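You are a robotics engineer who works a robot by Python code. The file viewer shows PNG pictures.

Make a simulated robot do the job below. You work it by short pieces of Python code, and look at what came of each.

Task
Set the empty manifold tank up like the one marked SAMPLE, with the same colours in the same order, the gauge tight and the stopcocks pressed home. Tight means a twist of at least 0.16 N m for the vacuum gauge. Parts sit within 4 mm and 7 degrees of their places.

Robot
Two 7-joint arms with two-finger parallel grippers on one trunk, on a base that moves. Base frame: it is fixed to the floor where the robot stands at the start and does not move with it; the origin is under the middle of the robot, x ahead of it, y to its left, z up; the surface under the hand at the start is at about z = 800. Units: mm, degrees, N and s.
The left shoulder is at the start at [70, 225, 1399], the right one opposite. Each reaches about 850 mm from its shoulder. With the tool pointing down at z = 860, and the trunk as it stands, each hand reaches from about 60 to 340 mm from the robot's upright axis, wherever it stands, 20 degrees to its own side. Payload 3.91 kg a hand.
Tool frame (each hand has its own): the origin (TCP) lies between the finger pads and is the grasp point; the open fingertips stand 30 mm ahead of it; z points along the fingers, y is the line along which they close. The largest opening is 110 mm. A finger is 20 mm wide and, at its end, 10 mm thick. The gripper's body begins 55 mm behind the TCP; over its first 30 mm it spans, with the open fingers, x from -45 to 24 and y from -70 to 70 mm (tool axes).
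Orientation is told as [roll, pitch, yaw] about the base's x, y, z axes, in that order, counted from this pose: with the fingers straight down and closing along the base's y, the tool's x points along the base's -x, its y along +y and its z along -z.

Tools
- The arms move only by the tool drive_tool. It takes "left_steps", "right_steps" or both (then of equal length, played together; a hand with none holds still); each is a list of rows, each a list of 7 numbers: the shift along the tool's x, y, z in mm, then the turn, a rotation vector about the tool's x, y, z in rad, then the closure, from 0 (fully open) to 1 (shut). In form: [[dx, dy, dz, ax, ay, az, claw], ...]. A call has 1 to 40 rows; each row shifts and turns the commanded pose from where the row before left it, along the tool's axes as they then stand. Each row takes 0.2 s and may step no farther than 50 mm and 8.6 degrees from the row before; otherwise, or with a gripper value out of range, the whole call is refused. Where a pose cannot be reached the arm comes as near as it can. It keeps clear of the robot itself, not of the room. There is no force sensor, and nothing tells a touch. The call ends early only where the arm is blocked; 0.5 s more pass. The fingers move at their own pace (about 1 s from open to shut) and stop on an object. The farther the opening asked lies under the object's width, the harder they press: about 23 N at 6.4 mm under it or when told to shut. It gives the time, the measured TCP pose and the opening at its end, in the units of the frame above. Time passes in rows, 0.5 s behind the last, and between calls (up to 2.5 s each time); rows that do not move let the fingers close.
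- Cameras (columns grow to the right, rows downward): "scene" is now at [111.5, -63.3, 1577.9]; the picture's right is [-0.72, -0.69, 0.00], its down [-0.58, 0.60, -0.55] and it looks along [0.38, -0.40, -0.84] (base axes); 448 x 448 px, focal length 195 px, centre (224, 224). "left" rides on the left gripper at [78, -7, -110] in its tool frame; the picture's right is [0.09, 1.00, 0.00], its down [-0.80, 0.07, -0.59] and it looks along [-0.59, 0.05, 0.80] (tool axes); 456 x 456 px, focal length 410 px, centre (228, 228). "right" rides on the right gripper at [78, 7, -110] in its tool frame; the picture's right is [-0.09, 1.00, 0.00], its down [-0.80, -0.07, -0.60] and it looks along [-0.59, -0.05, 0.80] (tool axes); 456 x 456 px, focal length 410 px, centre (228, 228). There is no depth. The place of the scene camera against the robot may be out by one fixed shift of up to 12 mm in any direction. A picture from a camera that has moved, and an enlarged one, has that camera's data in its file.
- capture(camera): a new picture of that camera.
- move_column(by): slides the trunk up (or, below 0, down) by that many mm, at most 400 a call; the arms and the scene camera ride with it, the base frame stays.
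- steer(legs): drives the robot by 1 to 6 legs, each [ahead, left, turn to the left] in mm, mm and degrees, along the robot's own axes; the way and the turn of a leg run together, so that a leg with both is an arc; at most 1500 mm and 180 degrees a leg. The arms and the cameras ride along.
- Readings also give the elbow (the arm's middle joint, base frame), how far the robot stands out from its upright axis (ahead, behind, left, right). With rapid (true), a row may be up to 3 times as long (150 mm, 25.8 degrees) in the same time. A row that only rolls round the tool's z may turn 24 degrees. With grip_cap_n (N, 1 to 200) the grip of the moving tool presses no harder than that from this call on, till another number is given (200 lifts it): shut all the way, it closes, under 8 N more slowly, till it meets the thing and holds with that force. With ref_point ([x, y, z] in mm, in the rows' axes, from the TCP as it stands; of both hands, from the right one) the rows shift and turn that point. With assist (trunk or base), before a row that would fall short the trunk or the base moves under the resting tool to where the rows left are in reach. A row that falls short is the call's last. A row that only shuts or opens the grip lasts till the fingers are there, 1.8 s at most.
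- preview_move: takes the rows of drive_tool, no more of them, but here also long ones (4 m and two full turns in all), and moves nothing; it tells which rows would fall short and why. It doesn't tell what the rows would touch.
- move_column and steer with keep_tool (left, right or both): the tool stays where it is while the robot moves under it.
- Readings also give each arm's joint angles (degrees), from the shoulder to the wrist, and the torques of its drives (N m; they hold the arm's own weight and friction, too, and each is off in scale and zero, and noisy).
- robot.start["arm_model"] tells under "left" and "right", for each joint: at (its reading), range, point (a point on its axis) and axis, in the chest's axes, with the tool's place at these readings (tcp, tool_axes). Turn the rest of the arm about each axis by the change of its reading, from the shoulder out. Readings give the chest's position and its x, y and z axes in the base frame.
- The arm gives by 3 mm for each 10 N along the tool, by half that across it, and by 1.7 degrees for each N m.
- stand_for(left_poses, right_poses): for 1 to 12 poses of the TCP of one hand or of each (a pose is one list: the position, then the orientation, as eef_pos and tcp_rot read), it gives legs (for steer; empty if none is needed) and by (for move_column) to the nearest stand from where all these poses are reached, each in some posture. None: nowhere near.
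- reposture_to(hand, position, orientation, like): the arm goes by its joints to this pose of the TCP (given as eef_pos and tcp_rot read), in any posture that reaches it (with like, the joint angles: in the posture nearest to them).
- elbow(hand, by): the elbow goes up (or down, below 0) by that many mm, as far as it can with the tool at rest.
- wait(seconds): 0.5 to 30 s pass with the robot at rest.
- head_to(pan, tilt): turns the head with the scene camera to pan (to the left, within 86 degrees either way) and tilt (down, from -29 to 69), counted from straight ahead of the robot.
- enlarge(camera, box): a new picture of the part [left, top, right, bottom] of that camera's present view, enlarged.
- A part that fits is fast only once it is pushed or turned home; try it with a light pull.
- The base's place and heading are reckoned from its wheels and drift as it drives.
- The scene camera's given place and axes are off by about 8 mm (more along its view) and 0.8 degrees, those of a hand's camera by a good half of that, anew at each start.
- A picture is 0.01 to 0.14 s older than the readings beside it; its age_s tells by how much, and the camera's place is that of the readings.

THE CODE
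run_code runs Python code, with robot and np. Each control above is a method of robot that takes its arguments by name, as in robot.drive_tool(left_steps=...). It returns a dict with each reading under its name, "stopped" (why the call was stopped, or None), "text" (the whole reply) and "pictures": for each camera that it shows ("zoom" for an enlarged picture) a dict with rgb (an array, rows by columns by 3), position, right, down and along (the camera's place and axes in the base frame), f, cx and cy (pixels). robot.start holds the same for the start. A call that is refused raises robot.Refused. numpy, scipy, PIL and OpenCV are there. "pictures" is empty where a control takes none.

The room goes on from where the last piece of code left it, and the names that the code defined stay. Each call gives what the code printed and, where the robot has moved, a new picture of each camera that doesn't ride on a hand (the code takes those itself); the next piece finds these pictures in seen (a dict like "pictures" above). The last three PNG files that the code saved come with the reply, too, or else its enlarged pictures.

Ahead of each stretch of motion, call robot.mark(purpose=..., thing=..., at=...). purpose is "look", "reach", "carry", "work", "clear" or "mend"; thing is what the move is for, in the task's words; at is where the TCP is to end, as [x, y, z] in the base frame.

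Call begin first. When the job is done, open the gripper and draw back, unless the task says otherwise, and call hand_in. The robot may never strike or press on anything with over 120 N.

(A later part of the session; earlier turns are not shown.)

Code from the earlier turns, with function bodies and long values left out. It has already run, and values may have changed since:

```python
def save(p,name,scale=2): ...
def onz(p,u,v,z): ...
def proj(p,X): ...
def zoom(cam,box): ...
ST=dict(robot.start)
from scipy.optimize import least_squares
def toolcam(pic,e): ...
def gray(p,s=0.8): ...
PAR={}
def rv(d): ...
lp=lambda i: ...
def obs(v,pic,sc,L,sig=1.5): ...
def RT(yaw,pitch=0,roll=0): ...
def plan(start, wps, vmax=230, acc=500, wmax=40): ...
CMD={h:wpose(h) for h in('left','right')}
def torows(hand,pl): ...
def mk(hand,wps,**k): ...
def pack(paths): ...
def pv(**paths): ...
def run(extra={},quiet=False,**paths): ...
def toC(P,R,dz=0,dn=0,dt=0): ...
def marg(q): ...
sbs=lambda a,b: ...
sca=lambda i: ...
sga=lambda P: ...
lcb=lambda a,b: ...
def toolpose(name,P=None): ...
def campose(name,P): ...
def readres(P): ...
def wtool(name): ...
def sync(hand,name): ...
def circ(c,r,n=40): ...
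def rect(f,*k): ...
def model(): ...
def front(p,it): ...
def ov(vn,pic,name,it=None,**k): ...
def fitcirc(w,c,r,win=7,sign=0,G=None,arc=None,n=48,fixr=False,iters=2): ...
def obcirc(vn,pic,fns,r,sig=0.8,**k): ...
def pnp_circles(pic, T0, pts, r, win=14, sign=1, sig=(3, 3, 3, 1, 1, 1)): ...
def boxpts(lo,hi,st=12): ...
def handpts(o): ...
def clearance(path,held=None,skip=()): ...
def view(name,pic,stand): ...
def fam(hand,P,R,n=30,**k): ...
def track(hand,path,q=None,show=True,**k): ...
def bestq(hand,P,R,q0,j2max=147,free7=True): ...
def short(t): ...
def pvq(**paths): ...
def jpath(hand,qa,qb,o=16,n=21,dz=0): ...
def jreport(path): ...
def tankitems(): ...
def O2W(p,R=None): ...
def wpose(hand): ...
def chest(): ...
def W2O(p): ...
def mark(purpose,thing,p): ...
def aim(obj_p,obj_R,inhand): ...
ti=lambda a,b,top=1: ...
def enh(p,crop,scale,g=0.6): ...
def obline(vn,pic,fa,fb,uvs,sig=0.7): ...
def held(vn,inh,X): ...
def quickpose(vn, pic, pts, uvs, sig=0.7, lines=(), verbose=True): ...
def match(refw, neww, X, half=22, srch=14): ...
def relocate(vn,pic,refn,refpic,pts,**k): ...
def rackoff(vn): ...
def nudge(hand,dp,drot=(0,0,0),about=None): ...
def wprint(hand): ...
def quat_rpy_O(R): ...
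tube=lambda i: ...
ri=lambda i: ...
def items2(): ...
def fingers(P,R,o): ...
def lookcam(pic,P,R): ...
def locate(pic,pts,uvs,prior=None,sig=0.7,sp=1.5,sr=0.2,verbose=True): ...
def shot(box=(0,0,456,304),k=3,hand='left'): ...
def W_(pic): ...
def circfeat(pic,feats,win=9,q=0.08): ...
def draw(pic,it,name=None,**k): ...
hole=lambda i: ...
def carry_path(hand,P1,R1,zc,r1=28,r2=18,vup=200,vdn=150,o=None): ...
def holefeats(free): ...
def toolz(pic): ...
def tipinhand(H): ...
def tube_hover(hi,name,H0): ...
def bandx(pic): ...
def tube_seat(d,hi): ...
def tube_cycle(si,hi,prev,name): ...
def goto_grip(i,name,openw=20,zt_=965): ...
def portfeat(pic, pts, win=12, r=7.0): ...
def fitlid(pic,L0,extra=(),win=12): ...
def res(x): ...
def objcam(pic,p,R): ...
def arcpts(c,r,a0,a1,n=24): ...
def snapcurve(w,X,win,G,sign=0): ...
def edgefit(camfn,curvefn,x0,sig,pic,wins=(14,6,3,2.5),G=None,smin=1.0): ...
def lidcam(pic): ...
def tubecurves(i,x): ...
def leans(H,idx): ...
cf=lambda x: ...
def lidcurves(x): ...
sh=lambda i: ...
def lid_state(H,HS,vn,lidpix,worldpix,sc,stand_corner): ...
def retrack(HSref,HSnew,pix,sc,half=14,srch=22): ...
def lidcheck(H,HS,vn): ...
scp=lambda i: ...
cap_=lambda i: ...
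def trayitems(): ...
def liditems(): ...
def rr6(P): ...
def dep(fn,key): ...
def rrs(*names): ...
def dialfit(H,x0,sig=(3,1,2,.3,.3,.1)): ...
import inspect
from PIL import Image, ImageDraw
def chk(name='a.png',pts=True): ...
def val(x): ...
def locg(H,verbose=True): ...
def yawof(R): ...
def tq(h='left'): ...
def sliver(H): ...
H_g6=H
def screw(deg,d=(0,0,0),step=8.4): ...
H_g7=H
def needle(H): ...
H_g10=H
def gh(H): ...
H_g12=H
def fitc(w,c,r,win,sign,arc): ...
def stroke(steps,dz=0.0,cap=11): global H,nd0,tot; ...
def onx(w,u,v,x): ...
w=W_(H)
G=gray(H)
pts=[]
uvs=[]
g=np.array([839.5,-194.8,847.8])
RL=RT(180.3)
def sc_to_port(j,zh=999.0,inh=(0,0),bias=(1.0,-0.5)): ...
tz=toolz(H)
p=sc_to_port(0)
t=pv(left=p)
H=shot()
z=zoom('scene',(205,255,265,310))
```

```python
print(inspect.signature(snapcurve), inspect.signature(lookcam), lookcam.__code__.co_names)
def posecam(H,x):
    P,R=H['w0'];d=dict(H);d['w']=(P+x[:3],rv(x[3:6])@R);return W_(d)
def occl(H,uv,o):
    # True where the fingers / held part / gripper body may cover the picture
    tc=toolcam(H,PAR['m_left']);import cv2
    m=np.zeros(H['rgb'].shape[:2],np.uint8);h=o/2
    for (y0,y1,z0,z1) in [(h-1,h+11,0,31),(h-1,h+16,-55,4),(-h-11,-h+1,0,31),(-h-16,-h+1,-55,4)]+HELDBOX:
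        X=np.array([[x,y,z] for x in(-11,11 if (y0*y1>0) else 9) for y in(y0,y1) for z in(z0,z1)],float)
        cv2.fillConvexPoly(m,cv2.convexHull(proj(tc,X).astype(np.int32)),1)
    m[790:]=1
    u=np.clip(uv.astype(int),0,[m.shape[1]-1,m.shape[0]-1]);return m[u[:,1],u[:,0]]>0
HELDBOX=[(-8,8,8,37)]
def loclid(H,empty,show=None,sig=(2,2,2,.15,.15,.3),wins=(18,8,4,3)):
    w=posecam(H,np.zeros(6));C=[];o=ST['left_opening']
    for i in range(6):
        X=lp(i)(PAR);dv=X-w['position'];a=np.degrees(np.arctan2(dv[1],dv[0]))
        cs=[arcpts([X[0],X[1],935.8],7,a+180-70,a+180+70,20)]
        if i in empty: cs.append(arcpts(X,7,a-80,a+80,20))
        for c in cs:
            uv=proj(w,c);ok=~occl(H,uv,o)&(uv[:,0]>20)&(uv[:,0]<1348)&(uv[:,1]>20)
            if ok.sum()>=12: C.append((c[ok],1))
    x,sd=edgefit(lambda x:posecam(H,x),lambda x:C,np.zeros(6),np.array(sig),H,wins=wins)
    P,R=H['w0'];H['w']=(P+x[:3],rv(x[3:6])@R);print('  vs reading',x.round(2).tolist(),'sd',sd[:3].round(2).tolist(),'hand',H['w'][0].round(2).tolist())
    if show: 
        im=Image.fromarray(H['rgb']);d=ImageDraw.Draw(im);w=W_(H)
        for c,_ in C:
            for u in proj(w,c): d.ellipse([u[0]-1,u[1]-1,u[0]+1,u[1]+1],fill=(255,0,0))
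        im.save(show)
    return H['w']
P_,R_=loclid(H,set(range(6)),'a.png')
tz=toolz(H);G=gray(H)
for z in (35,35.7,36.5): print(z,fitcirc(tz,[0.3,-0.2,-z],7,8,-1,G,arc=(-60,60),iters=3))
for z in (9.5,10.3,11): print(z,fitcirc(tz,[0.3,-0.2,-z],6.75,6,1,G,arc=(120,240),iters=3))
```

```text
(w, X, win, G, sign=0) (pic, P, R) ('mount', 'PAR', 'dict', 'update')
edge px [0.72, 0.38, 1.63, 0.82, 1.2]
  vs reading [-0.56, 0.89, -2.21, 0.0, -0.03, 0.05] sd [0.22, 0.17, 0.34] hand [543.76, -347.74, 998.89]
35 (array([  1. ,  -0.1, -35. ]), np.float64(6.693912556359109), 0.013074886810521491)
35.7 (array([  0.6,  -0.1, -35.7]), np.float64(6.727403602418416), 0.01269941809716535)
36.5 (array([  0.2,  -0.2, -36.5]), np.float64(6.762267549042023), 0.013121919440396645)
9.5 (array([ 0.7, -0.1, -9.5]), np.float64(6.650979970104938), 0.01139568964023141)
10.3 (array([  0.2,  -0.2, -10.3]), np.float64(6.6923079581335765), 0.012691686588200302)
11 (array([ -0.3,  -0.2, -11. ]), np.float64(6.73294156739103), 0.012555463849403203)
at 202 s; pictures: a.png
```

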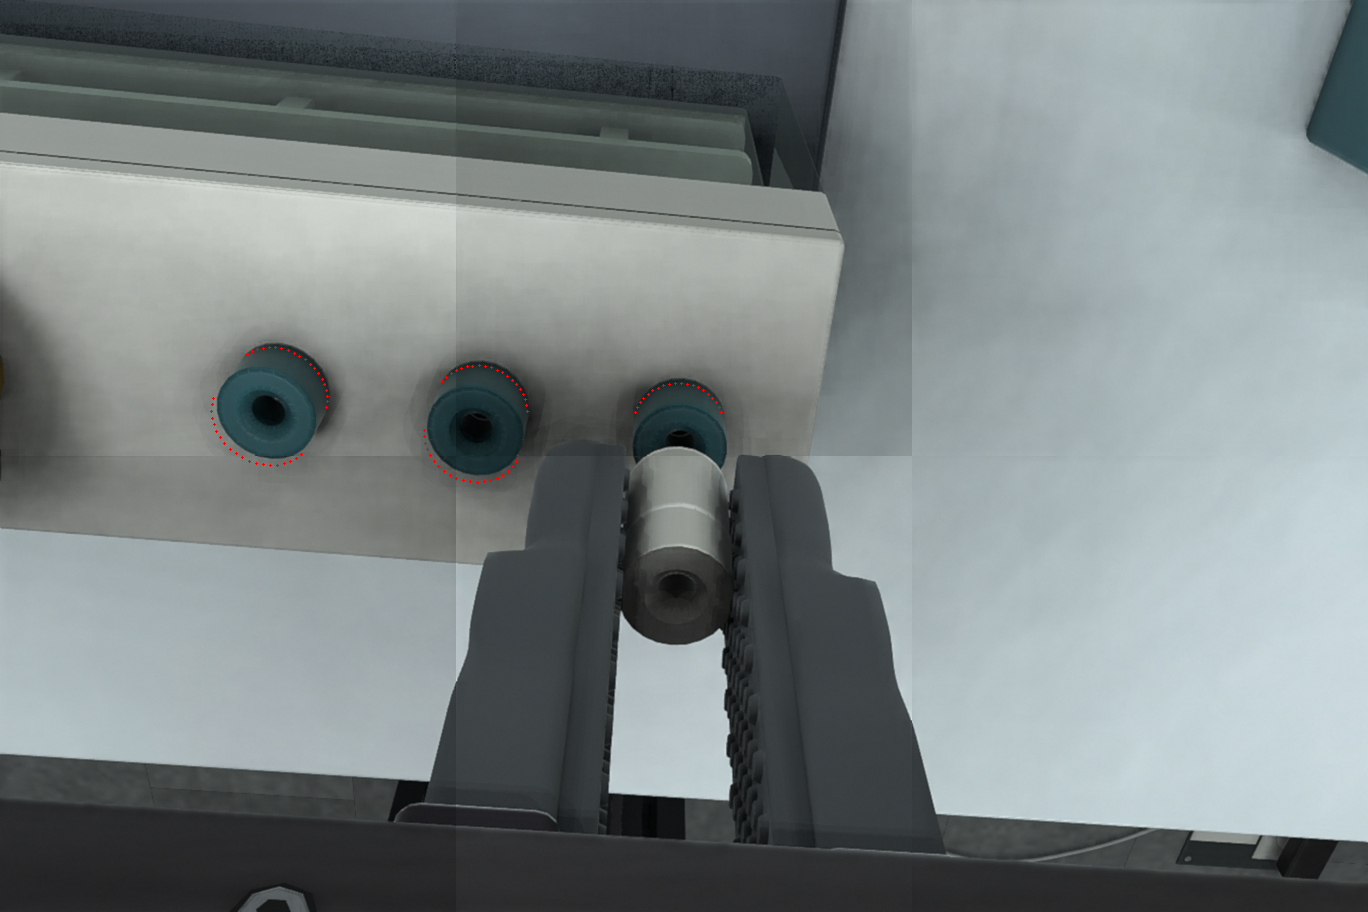

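```python
src=inspect.getsource(loclid).replace("C.append((c[ok],1))","C.append((c[ok],-1))")
import linecache
def redef(src,name):
    fn='<redef_%s_%d>'%(name,len(linecache.cache));linecache.cache[fn]=(len(src),None,src.splitlines(True),fn);exec(compile(src,fn,'exec'),globals())
redef(src,'loclid')
P_,R_=loclid(H,set(range(6)),'a.png')
Image.open('a.png').crop((180,300,780,660)).resize((1500,900),Image.LANCZOS).save('a.png')
```

```text
edge px [0.23, 0.27, 0.1, 0.46, 0.24]
  vs reading [-3.45, 1.07, -0.23, -0.05, -2.63, -0.01] sd [0.74, 0.2, 0.28] hand [540.87, -347.57, 1000.87]
at 202 s; pictures: a.png
```

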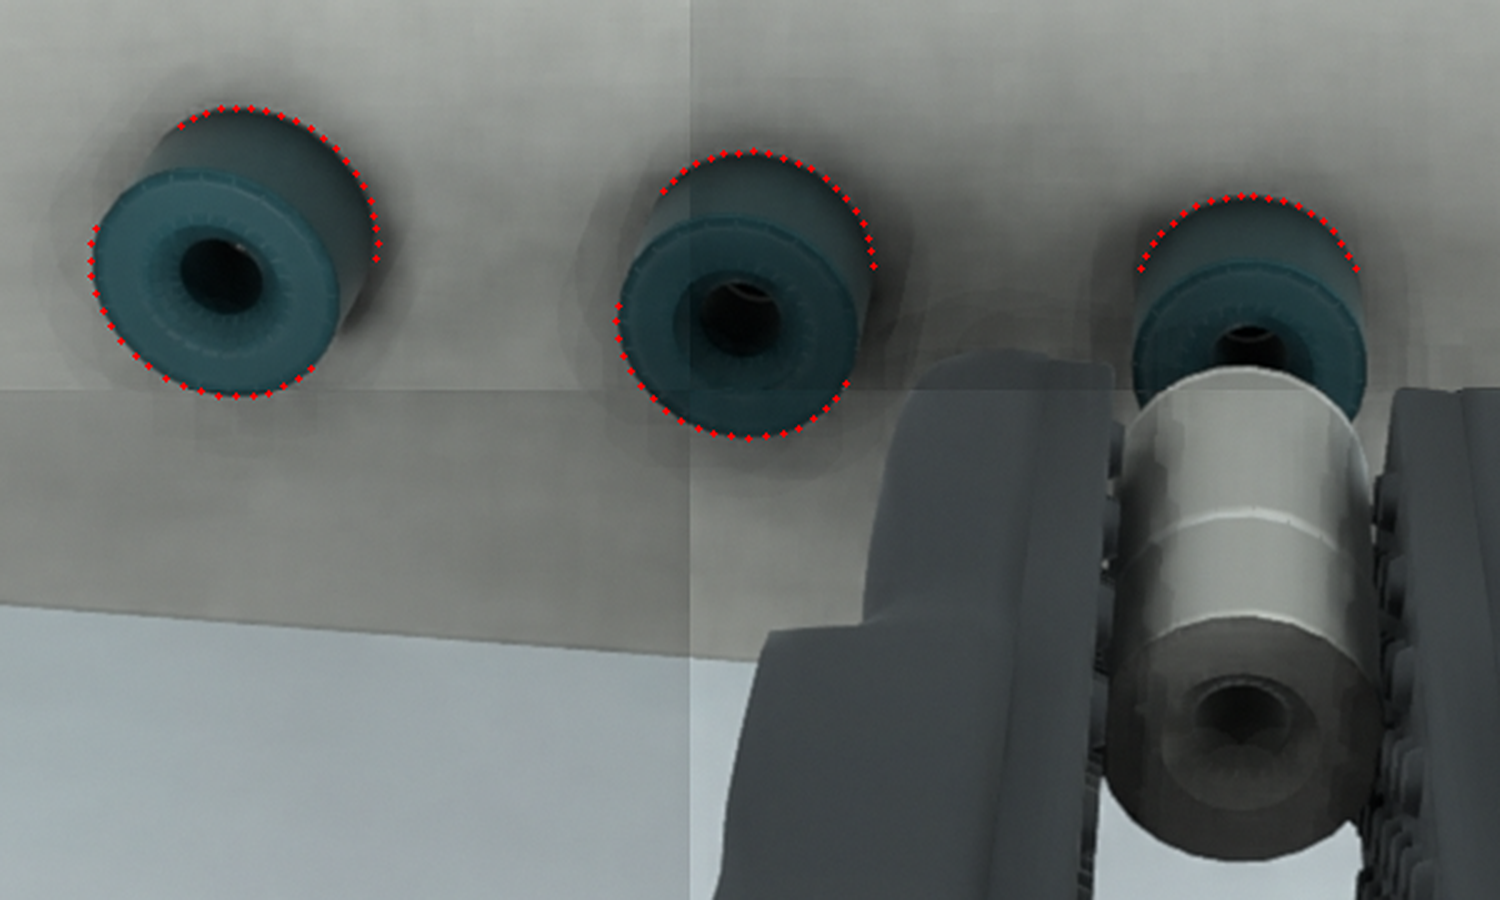

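```python
def efit(camfn,curvefn,x0,sig,pic,wins=(18,8,4,3),smin=1.0,verbose=True):
    G=gray(pic);x=np.array(x0,float);x0=x.copy();Hh,Wd=pic['rgb'].shape[:2]
    for win in wins:
        w=camfn(x);D=[]
        for X,sg in curvefn(x):
            e,nr,st=snapcurve(w,X,win,G,sg);uv=proj(w,X)
            ok=(st>smin)&(uv[:,0]>win)&(uv[:,0]<Wd-win)&(uv[:,1]>win)&(uv[:,1]<Hh-win);D.append((e,nr,ok))
        sc=max(0.4,win/8)
        def res(y):
            w=camfn(y);out=[]
            for (X,sg),(e,nr,ok) in zip(curvefn(y),D):
                d=(((proj(w,X)-e)*nr).sum(1))[ok];d=np.sign(d)*sc*np.sqrt(np.log1p((d/sc)**2))
                out.append(d/0.4/np.sqrt(max(1,ok.sum()/6)))
            return np.concatenate(out+[(y-x0)/sig])
        s=least_squares(res,x);x=s.x
    w=camfn(x);q=[round(float(np.median(np.abs(((proj(w,X)-e)*nr).sum(1))[ok])),2) if ok.any() else None for (X,sg),(e,nr,ok) in zip(curvefn(x),D)]
    if verbose: print('  edge px',q)
    return x,np.sqrt(np.diag(np.linalg.pinv(s.jac.T@s.jac))),q
ZB=935.8
def loclid(H,empty,show=None,sig=(2,2,2,.15,.15,.3),wins=(18,8,4,3),sz=1e-3,o=None,extra=()):
    w=posecam(H,np.zeros(6));C=[];o=o or ST['left_opening']
    for i in range(6):
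        X=lp(i)(PAR);dv=X-w['position'];a=np.degrees(np.arctan2(dv[1],dv[0]))
        cs=[(arcpts([X[0],X[1],ZB],7,a+180-70,a+180+70,20),1)]
        if i in empty: cs.append((arcpts(X,7,a-80,a+80,20),0))
        for c,b in cs:
            uv=proj(w,c);ok=~occl(H,uv,o)&(uv[:,0]>20)&(uv[:,0]<1348)&(uv[:,1]>20)
            if ok.sum()>=12: C.append((c[ok],b))
    cf=lambda x:[(c+[0,0,b*x[6]],-1) for c,b in C]+list(extra)
    x,sd,q=efit(lambda x:posecam(H,x),cf,np.zeros(7),np.r_[sig,sz],H,wins=wins)
    P,R=H['w0'];H['w']=(P+x[:3],rv(x[3:6])@R);print('  vs reading',x.round(2).tolist(),'sd',sd[:3].round(2).tolist(),'hand',H['w'][0].round(2).tolist())
    if show: 
        im=Image.fromarray(H['rgb']);d=ImageDraw.Draw(im);w=W_(H)
        for c,_ in cf(x):
            for u in proj(w,c): d.ellipse([u[0]-1,u[1]-1,u[0]+1,u[1]+1],fill=(255,0,0))
        im.save(show)
    return H['w']
for h in (H_g6,H_g7,H_g10,H_g12): loclid(h,set(range(6)),sz=2,o=39)
P_,R_=loclid(H,set(range(6)),sz=2)
```

```text
edge px [0.16, 0.17, 0.23, 0.13, 0.41, 0.33, 0.2, 0.35]
  vs reading [-0.49, 0.34, -0.12, 0.0, -0.06, 0.48, 0.53] sd [0.13, 0.09, 0.05] hand [539.62, -236.19, 992.68]
  edge px [0.34, 0.12, 0.64, 0.16, 0.67, 0.18, 0.27, 0.14]
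  vs reading [-1.54, 0.25, -0.6, 0.04, 0.05, 0.31, 0.59] sd [0.13, 0.1, 0.04] hand [542.78, -236.93, 992.0]
  edge px [0.29, 0.16, 0.63, 0.2, 0.86, 0.18, 0.4, 0.14]
  vs reading [-2.13, 0.39, -1.03, -0.01, 0.07, 0.15, 0.61] sd [0.13, 0.1, 0.04] hand [541.61, -236.94, 990.57]
  edge px [0.29, 0.09, 0.81, 0.16, 0.99, 0.15, 0.4, 0.21]
  vs reading [0.16, 0.05, -0.78, -0.16, 0.07, 0.01, 0.61] sd [0.13, 0.1, 0.04] hand [540.94, -237.03, 990.92]
  edge px [0.16, 0.1, 0.15, 0.22, 0.12]
  vs reading [-0.79, 1.02, -0.26, -0.0, -0.01, -0.02, 0.56] sd [0.18, 0.14, 0.17] hand [543.53, -347.61, 1000.84]
at 202 s; pictures: none, as the robot has not moved
```

```python
ZB=936.4
c=CMD['left'][0]+[-2.0,-0.9,0]
p=mk('left',[dict(p=c+[0,0,-3],v=20),dict(p=[c[0],c[1],982.0],v=30)])
print(len(p));r=run(left=p)
def scin(H,ztop=10.5):
    tz=toolz(H);G=gray(H);c,r,q=fitcirc(tz,[0.3,-0.15,-ztop],6.7,12,1,G,arc=(120,240),iters=3)
    c2,r2,q2=fitcirc(tz,[0.3,-0.15,-ztop-25.6],6.73,8,-1,G,arc=(-60,60),iters=3)
    print('  top',c.round(2).tolist(),round(r,2),round(q,3),'bottom',c2.round(2).tolist(),round(r2,2),round(q2,3))
    return c
H=shot();H_s3=H
P_,R_=loclid(H,set(range(6)));scin(H)
save(H,'a.png',1)
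```

```text
4
left [ 541.3 -349.9  982.5] [  -0.1    0.1 -179.5] open 12.9 q [119.9, 5.3, -104.1, 117.0, -66.5, 21.3, 22.5] tq [12.97, 2.14, 7.86, -3.92, 0.75, -0.16, -0.02]
   off from aim [ 2.8 -0.8  0.5] [0.1, -0.1, 0.21] t 202.7
  edge px [0.23, 0.29, 0.14, 0.3, 0.18]
  vs reading [-0.65, 0.79, 0.85, 0.0, -0.01, 0.04, -0.0] sd [0.15, 0.1, 0.19] hand [540.7, -349.14, 983.35]
  top [0.04, -0.16, -10.5] 6.72 0.015 bottom [0.34, -0.12, -36.1] 6.81 0.017
at 203 s; pictures: scene, a.png
```

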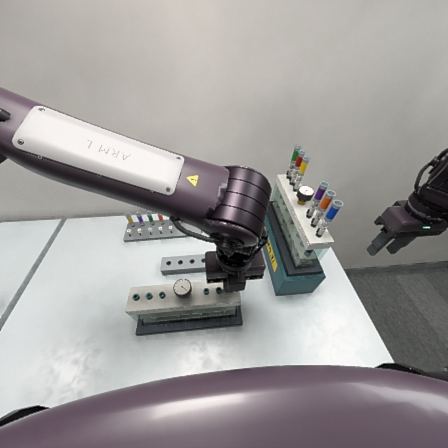

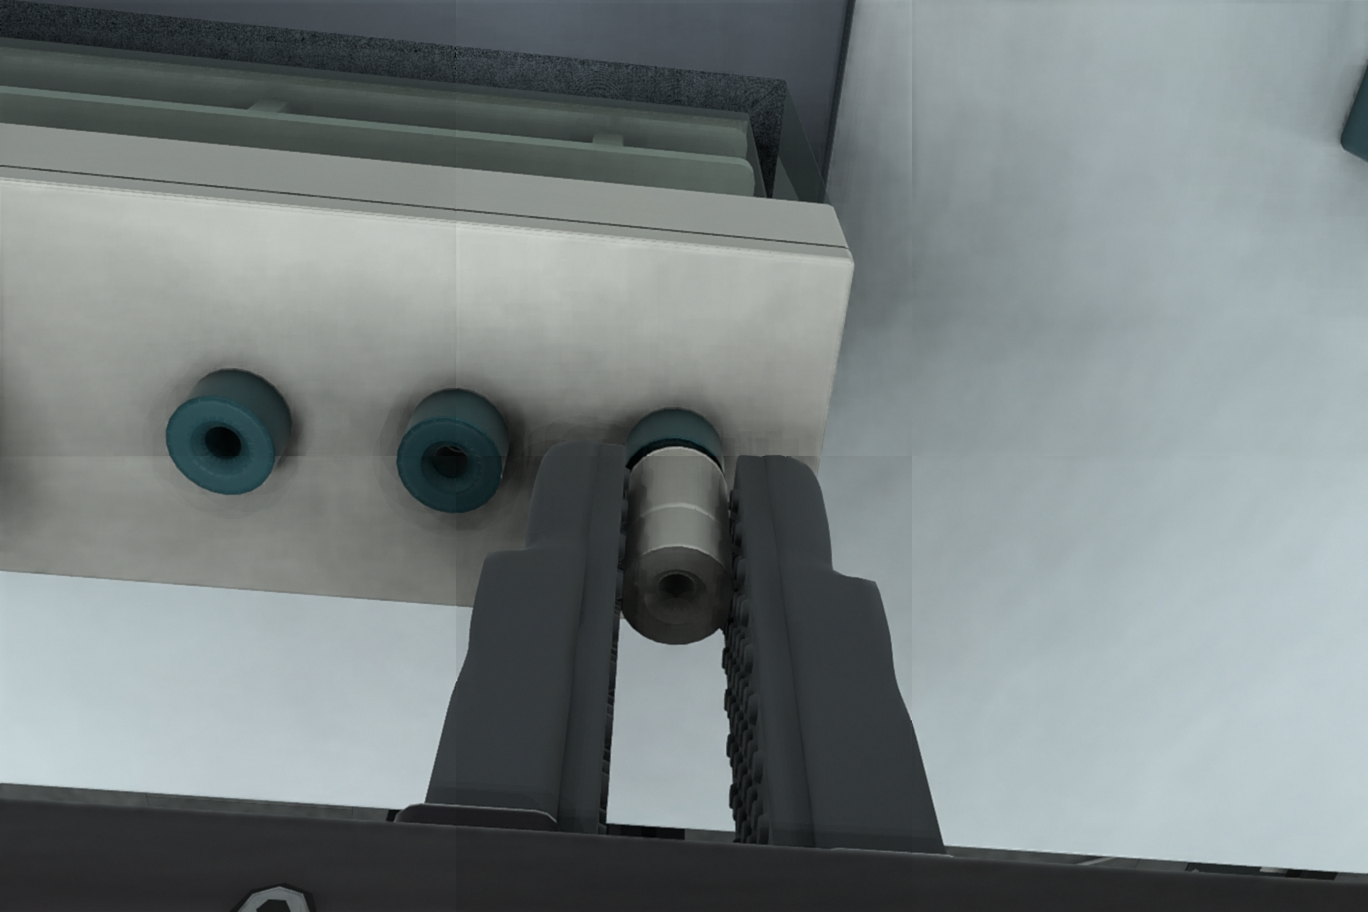

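```python
mark('work','stopcock',lp(0)(PAR)+[0,0,35])
c=CMD['left'][0]+[0.7,0.3,-6.5]
p=mk('left',[dict(p=c,v=15)])
print(len(p));r=run(left=p)
H=shot();H_s4=H
P_,R_=loclid(H,set(range(6)));scin(H)
Hz=zoom('left',(188,124,264,220))
ims=[Image.fromarray(h['rgb'][380:660,560:800]).resize((720,840),Image.LANCZOS) for h in (H_s3,H_s4)]
im=Image.new('RGB',(1440,840));im.paste(ims[0],(0,0));im.paste(ims[1],(720,0));im.save('a.png')
```

```text
3
left [ 541.6 -349.9  981.7] [  -0.1    0.2 -179.4] open 12.9 q [119.7, 5.1, -104.3, 116.8, -66.5, 20.9, 22.4] tq [8.48, -0.3, 4.59, -2.73, 1.51, -0.6, -0.06]
   off from aim [ 2.4 -1.   6.2] [0.1, -0.2, 0.31] t 203.6
  edge px [0.34, 0.14, 0.28, 0.18]
  vs reading [-0.88, 1.11, -0.34, 0.01, 0.01, 0.0, -0.0] sd [0.18, 0.1, 0.25] hand [540.76, -348.75, 981.36]
  top [0.05, -0.14, -10.5] 6.74 0.016 bottom [0.3, -0.11, -36.1] 6.81 0.012
at 204 s; pictures: scene, a.png
```

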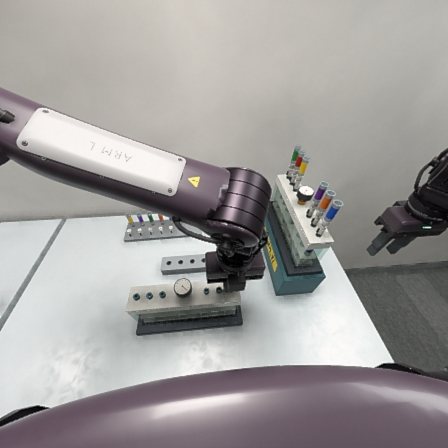

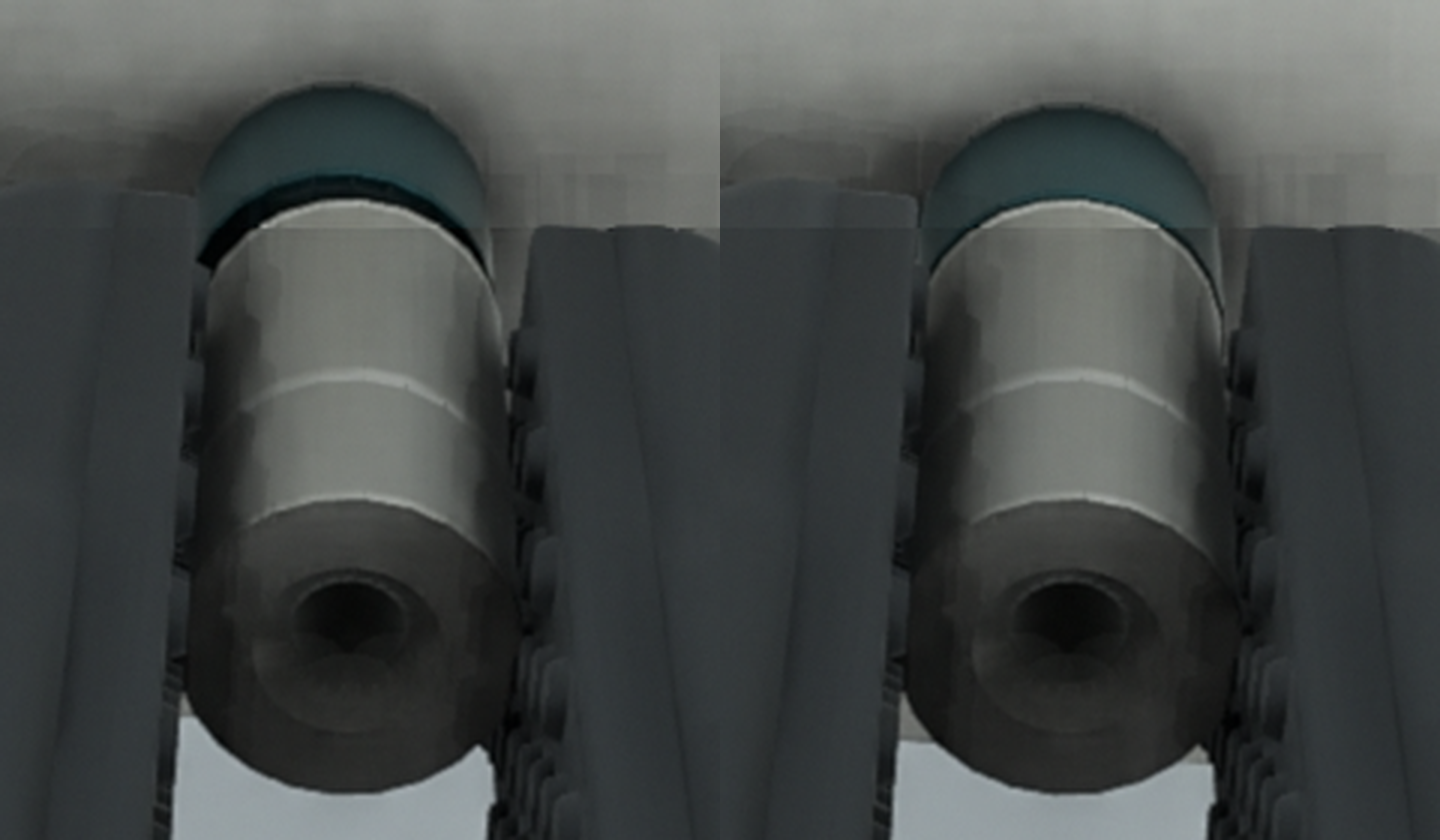

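```python
c=CMD['left'][0]+[0.2,0,-2.8]
r=run(left=mk('left',[dict(p=c,v=15)]))
H=shot();H_s5=H
P_,R_=loclid(H,set(range(6)));scin(H)
c=np.array([c[0],c[1],982.6])
r=run(left=mk('left',[dict(p=c,v=25)]))
H=shot();H_s6=H
P_,R_=loclid(H,set(range(6)));scin(H)
def strip(Hs,box=(560,380,800,660),k=2):
    ims=[Image.fromarray(h['rgb']).crop(box) for h in Hs];w,h=ims[0].size
    im=Image.new('RGB',(w*k*len(ims),h*k))
    for i,m in enumerate(ims): im.paste(m.resize((w*k,h*k),Image.LANCZOS),(i*w*k,0))
    return im
strip([H_s4,H_s5,H_s6]).save('a.png');save(H,'b.png',1)
```

```text
left [ 541.5 -349.9  981.4] [  -0.1    0.2 -179.4] open 13.0 q [119.5, 5.1, -104.4, 116.7, -66.5, 20.8, 22.4] tq [7.26, -0.93, 3.02, -1.9, 1.75, -0.62, -0.01]
   off from aim [ 2.1 -1.   8.7] [0.1, -0.2, 0.31] t 204.1
  edge px [0.41, 0.15, 0.36, 0.19]
  vs reading [-0.77, 1.09, -0.06, -0.01, -0.0, 0.04, -0.0] sd [0.18, 0.1, 0.25] hand [540.77, -348.8, 981.34]
  top [0.04, -0.16, -10.5] 6.75 0.016 bottom [0.29, -0.07, -36.1] 6.82 0.016
left [ 542.5 -350.1  983. ] [   0.     0.  -179.5] open 12.9 q [119.7, 5.6, -104.1, 117.1, -66.5, 21.1, 22.4] tq [13.74, 3.07, 7.86, -3.63, 0.38, -0.22, -0.03]
   off from aim [ 3.1 -1.3  0.4] [0.0, 0.0, 0.21] t 205.0
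  edge px [0.27, 0.19, 0.29, 0.26]
  vs reading [-1.49, 0.97, -1.25, -0.03, 0.0, 0.05, -0.0] sd [0.18, 0.1, 0.24] hand [541.05, -349.16, 981.75]
  top [-0.14, -0.21, -10.5] 6.77 0.016 bottom [0.12, -0.05, -36.1] 6.83 0.013
at 205 s; pictures: scene, a.png, b.png
```

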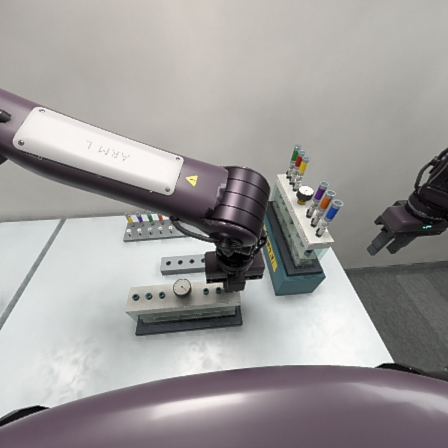

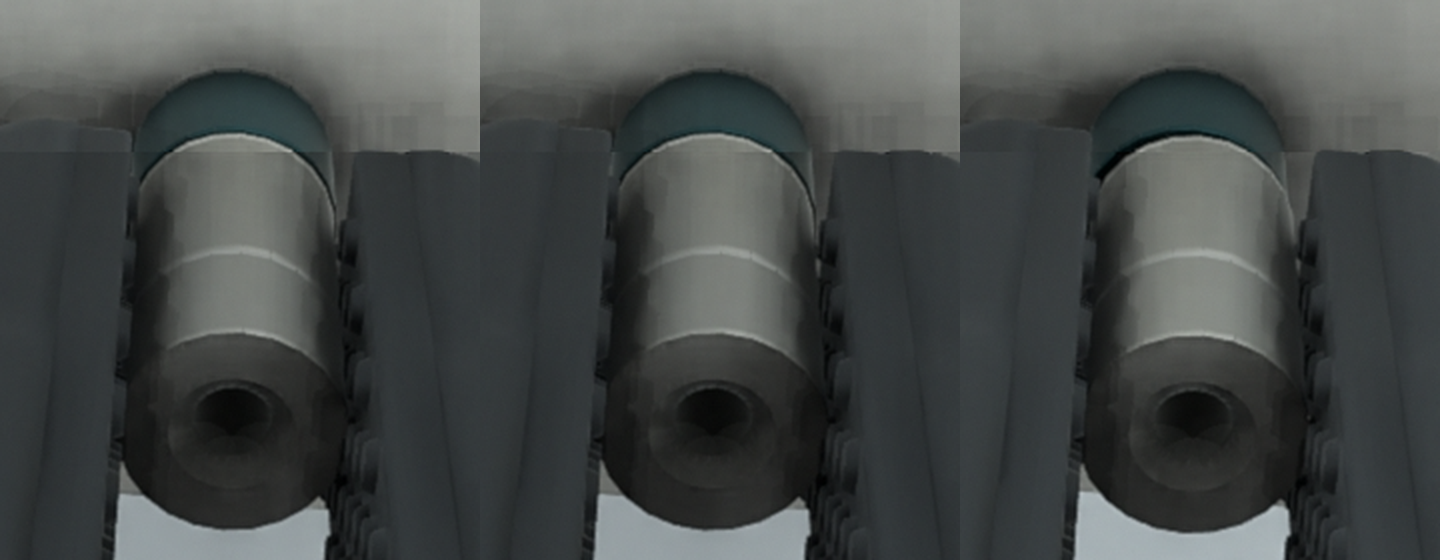

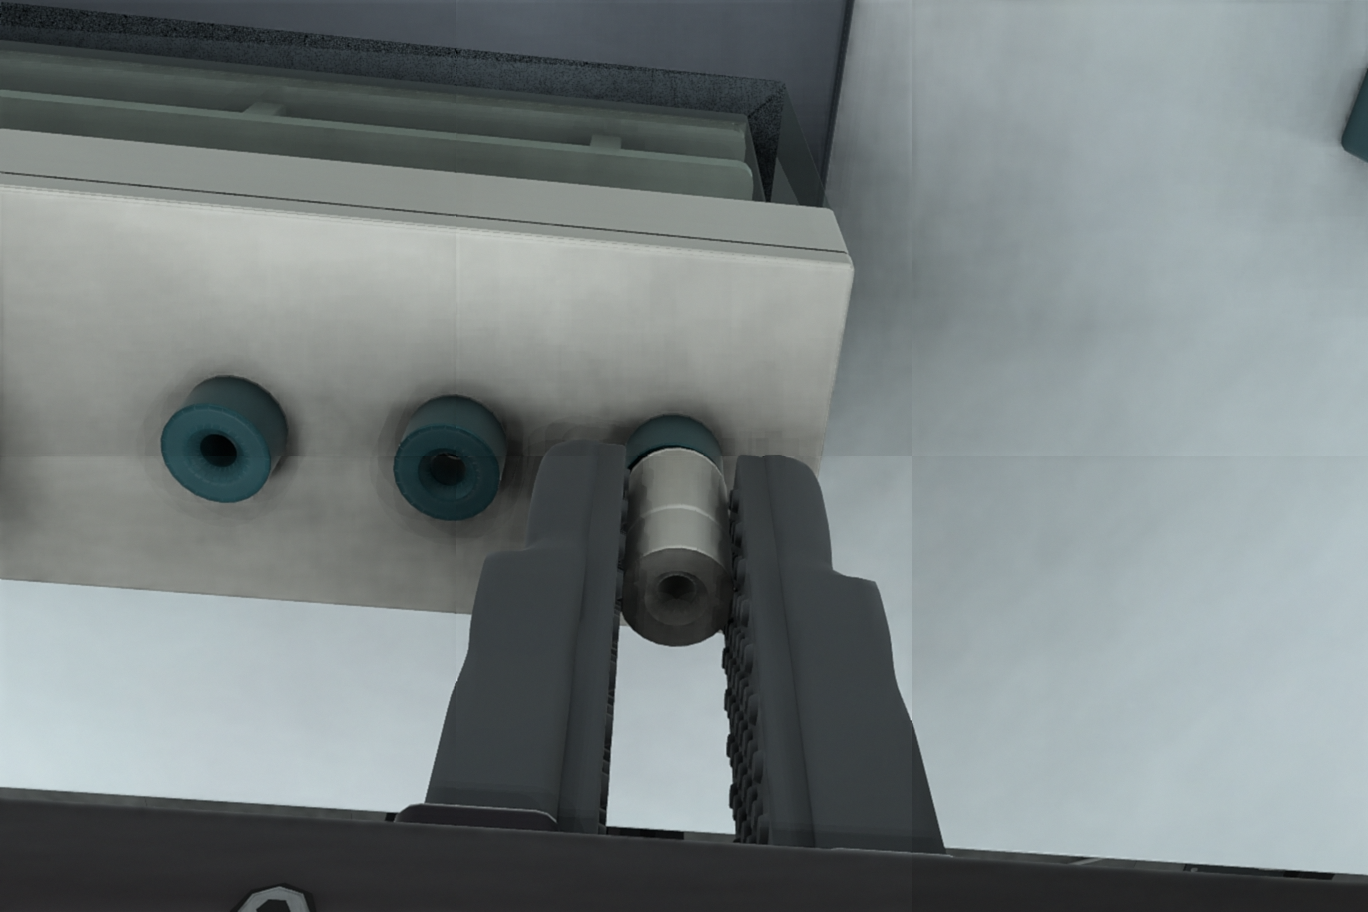

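```python
c=np.array([c[0]+0.2,c[1]+0.2,984.6])
r=run(left=mk('left',[dict(p=c,v=25)]))
H=shot();H_s7=H
P_,R_=loclid(H,set(range(6)));scin(H)
strip([H_s5,H_s6,H_s7]).save('a.png');save(H,'b.png',1)
```

```text
left [ 541.2 -350.3  986. ] [   0.     0.  -179.5] open 12.9 q [119.9, 5.6, -103.8, 117.0, -66.7, 21.4, 22.3] tq [13.95, 2.88, 8.27, -3.93, 0.51, -0.21, 0.01]
   off from aim [ 1.6 -1.6  1.4] [0.0, 0.0, 0.21] t 205.5
  edge px [0.28, 0.39, 0.18, 0.33, 0.21]
  vs reading [-0.19, 1.07, -1.7, -0.02, -0.0, 0.04, -0.0] sd [0.14, 0.1, 0.17] hand [541.04, -349.2, 984.3]
  top [-0.2, -0.2, -10.5] 6.72 0.016 bottom [0.18, -0.07, -36.1] 6.8 0.017
at 206 s; pictures: scene, a.png, b.png
```

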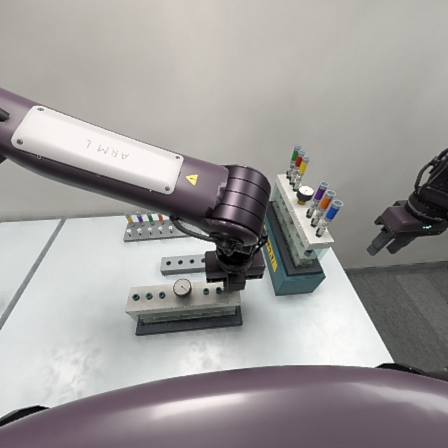

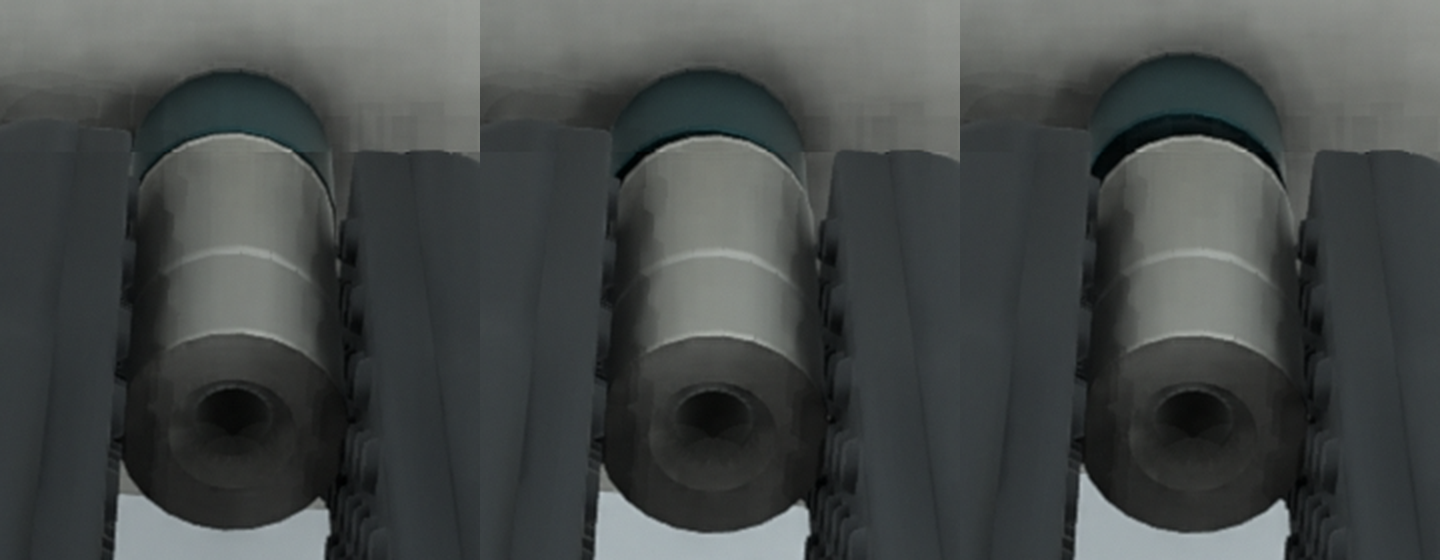

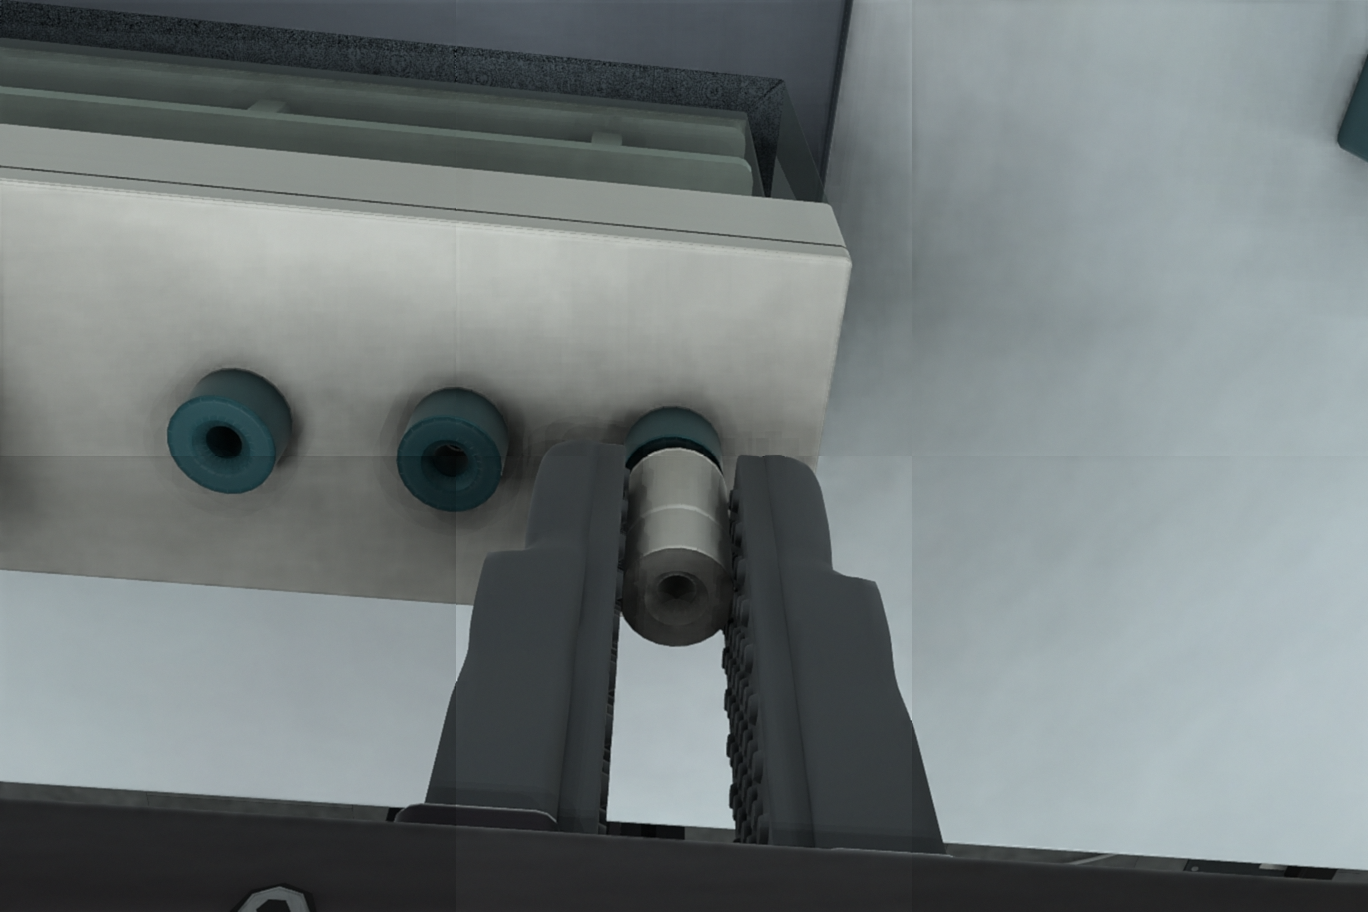

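```python
import io,contextlib
def quiet(f,*a,**k):
    with contextlib.redirect_stdout(io.StringIO()): return f(*a,**k)
def probe(z,dxy=(0,0),empty=set(range(6)),v=20):
    global H
    c=CMD['left'][0].copy();c[:2]+=dxy;c[2]=z
    r=run(left=mk('left',[dict(p=c,v=v)]),quiet=True)
    H=shot(box=(0,0,456,304));P_,R_=quiet(loclid,H,empty);t=quiet(scin,H)
    T=ST['left_joint torques'];print('cmd',round(z,1),'hand',P_.round(2).tolist(),'lag',round(P_[2]-z,2),'read z',round(wpose('left')[0][2],1),'top x,y',t[:2].round(2).tolist(),'tq',T[0],T[2],T[3],'open',ST['left_opening'])
    return H
HS=[]
for z,d in [(981.6,(0.1,0.5)),(980.7,(0,0)),(979.8,(0,0)),(978.9,(0,0)),(977.8,(0,0)),(976,(0,0)),(972.5,(0,0)),(969.5,(0,0))]:
    HS.append(probe(z,d))
strip(HS,box=(600,390,760,660),k=1).resize((1920,405),Image.LANCZOS).save('a.png')
```

```text
cmd 981.6 hand [541.08, -349.06, 982.79] lag 1.19 read z 983.4 top x,y [-0.16, -0.2] tq 12.87 6.98 -3.29 open 12.9
cmd 980.7 hand [541.12, -348.94, 982.4] lag 1.7 read z 982.0 top x,y [-0.15, -0.22] tq 12.8 6.65 -3.21 open 12.9
cmd 979.8 hand [541.14, -348.89, 981.47] lag 1.67 read z 981.5 top x,y [-0.12, -0.22] tq 13.32 6.95 -3.31 open 12.9
cmd 978.9 hand [540.8, -348.65, 981.08] lag 2.18 read z 981.4 top x,y [-0.12, -0.22] tq 11.75 6.49 -3.43 open 12.9
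cmd 977.8 hand [540.93, -348.66, 981.16] lag 3.36 read z 981.4 top x,y [-0.11, -0.21] tq 11.91 5.15 -3.51 open 12.9
cmd 976 hand [540.89, -348.61, 981.23] lag 5.23 read z 981.4 top x,y [-0.1, -0.21] tq 9.64 4.19 -1.91 open 12.9
cmd 972.5 hand [540.81, -348.52, 981.19] lag 8.69 read z 981.4 top x,y [-0.15, -0.22] tq 8.47 1.03 -1.73 open 12.9
cmd 969.5 hand [540.9, -348.52, 979.62] lag 10.12 read z 978.9 top x,y [-1.17, -0.3] tq 7.53 1.12 -1.48 open 13.2
at 209 s; pictures: scene, a.png
```

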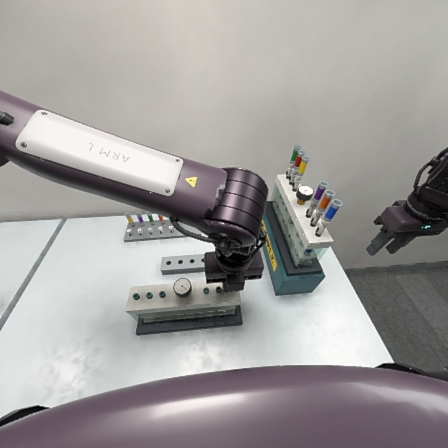

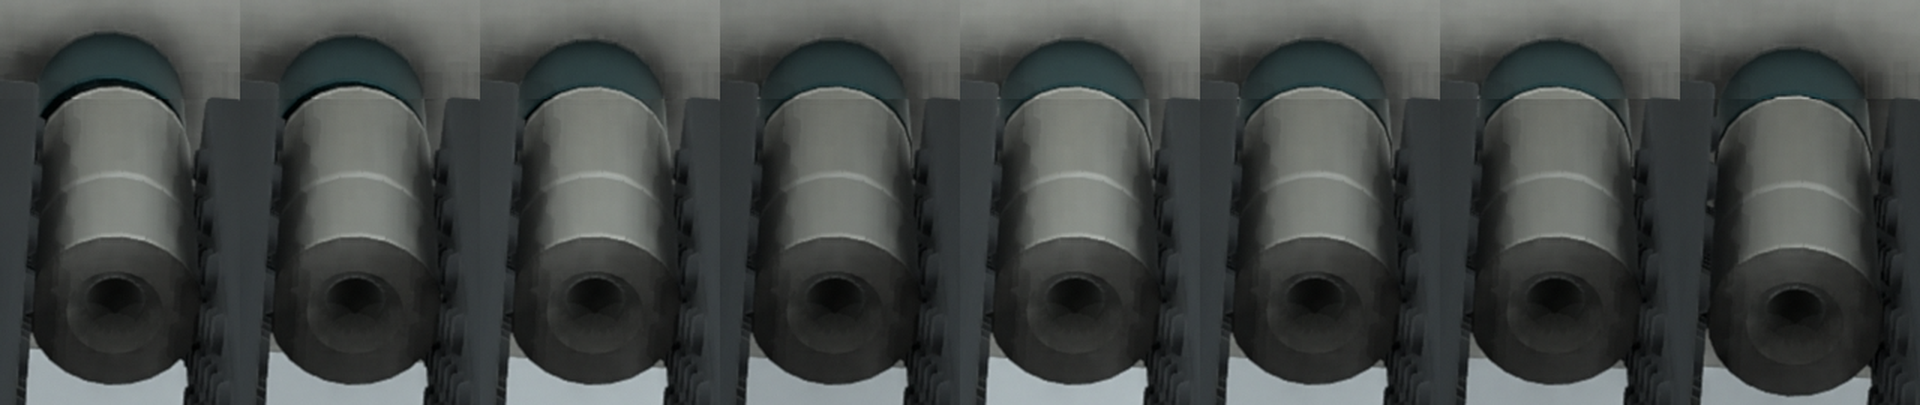

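```python
import cv2
def shift(A,B,box):
    x0,y0,x1,y1=box;f=lambda h:cv2.GaussianBlur(h['rgb'][y0:y1,x0:x1].astype(np.float32).mean(2),(0,0),1.5)
    M=np.eye(2,3,dtype=np.float32)
    try: cc,M=cv2.findTransformECC(f(A),f(B),M,cv2.MOTION_TRANSLATION,(3,100,1e-6),None,1)
    except Exception as e: return None
    return M[:,2].round(2).tolist()
H0=H;HP=[H0]
for z in (978.5,979.8,980.4,981.0):
    h=probe(z,v=25);HP.append(h)
    print('    base',shift(H0,h,(700,5,880,100)),'sample corner',shift(H0,h,(1290,20,1368,220)),'lid port1',shift(H0,h,(380,380,520,540)),'stopcock',shift(H0,h,(635,500,720,660)))
strip(HP,box=(600,390,760,670),k=2).save('a.png')
```

```text
cmd 978.5 hand [541.22, -348.6, 979.54] lag 1.04 read z 980.7 top x,y [-1.49, -0.32] tq 14.49 7.81 -3.5 open 12.8
    base [2.259999990463257, -0.4399999976158142] sample corner [4.130000114440918, -1.1100000143051147] lid port1 [-1.0499999523162842, 1.0399999618530273] stopcock [0.03999999910593033, 2.0899999141693115]
cmd 979.8 hand [541.31, -348.54, 979.7] lag -0.1 read z 981.0 top x,y [-1.5, -0.32] tq 14.55 7.85 -3.43 open 12.8
    base [1.809999942779541, -1.9299999475479126] sample corner [2.3399999141693115, -1.1100000143051147] lid port1 [-0.009999999776482582, 0.6299999952316284] stopcock [0.07000000029802322, 2.069999933242798]
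cmd 980.4 hand [541.43, -348.56, 979.91] lag -0.49 read z 982.1 top x,y [-1.5, -0.33] tq 14.28 7.91 -3.45 open 12.8
    base [1.4500000476837158, -2.0199999809265137] sample corner [0.46000000834465027, -1.0299999713897705] lid port1 [-0.03999999910593033, -0.23000000417232513] stopcock [0.05999999865889549, 2.119999885559082]
cmd 981.0 hand [541.35, -348.55, 979.86] lag -1.14 read z 982.1 top x,y [-1.47, -0.32] tq 14.7 7.69 -3.78 open 12.8
    base [0.7099999785423279, -1.059999942779541] sample corner [-1.0700000524520874, -1.5] lid port1 [0.36000001430511475, -0.12999999523162842] stopcock [0.019999999552965164, 1.9900000095367432]
at 211 s; pictures: scene, a.png
```

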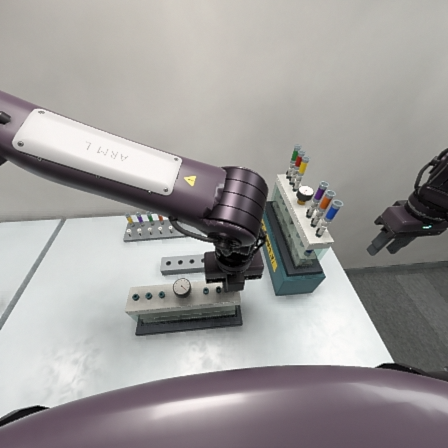

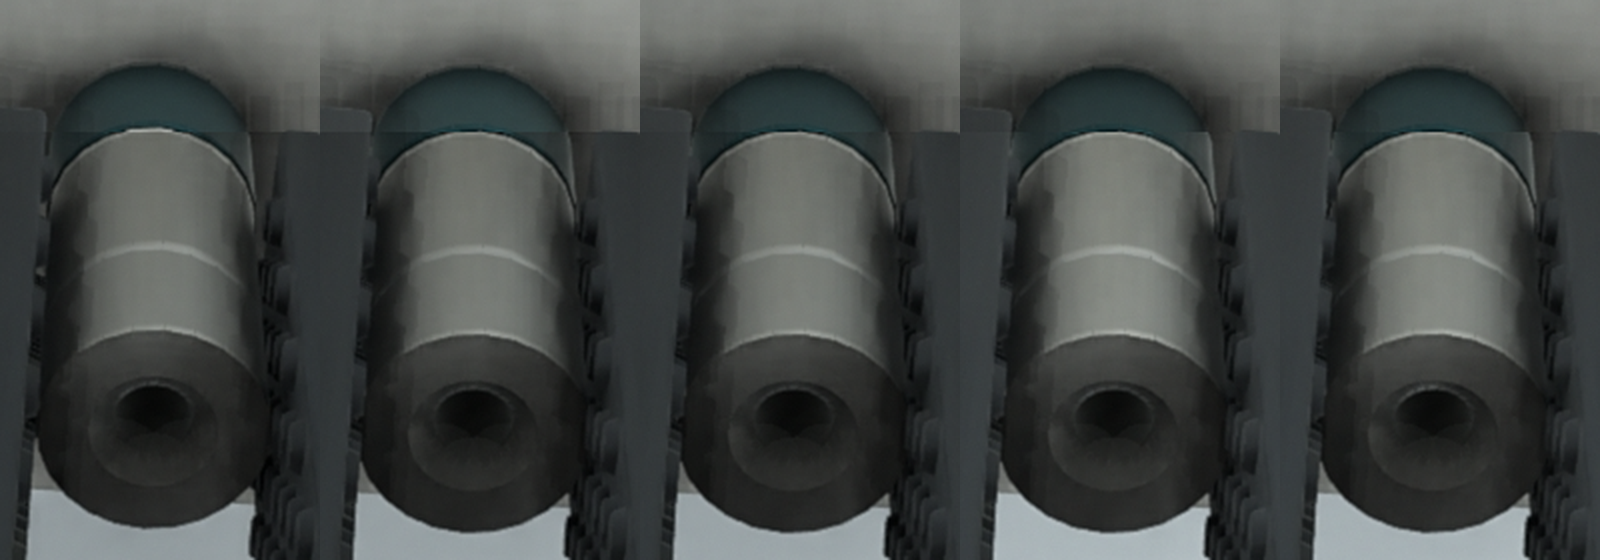

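```python
for z in (982.5,):
    h=probe(z,v=25);HP.append(h)
    print('    base',shift(H0,h,(700,5,880,100)),'sample corner',shift(H0,h,(1290,20,1368,220)),'lid port1',shift(H0,h,(380,380,520,540)),'stopcock',shift(H0,h,(635,500,720,660)))
strip([HP[0],HP[1],HP[-2],HP[-1]],box=(620,0,900,670),k=1).resize((1680,1005),Image.LANCZOS).save('a.png')
```

```text
cmd 982.5 hand [541.4, -348.54, 980.03] lag -2.47 read z 982.7 top x,y [-1.48, -0.31] tq 14.2 8.04 -3.16 open 12.8
    base [-0.7400000095367432, -2.200000047683716] sample corner [-4.059999942779541, -4.829999923706055] lid port1 [0.5400000214576721, -0.17000000178813934] stopcock [0.0, 1.9700000286102295]
at 211 s; pictures: scene, a.png
```

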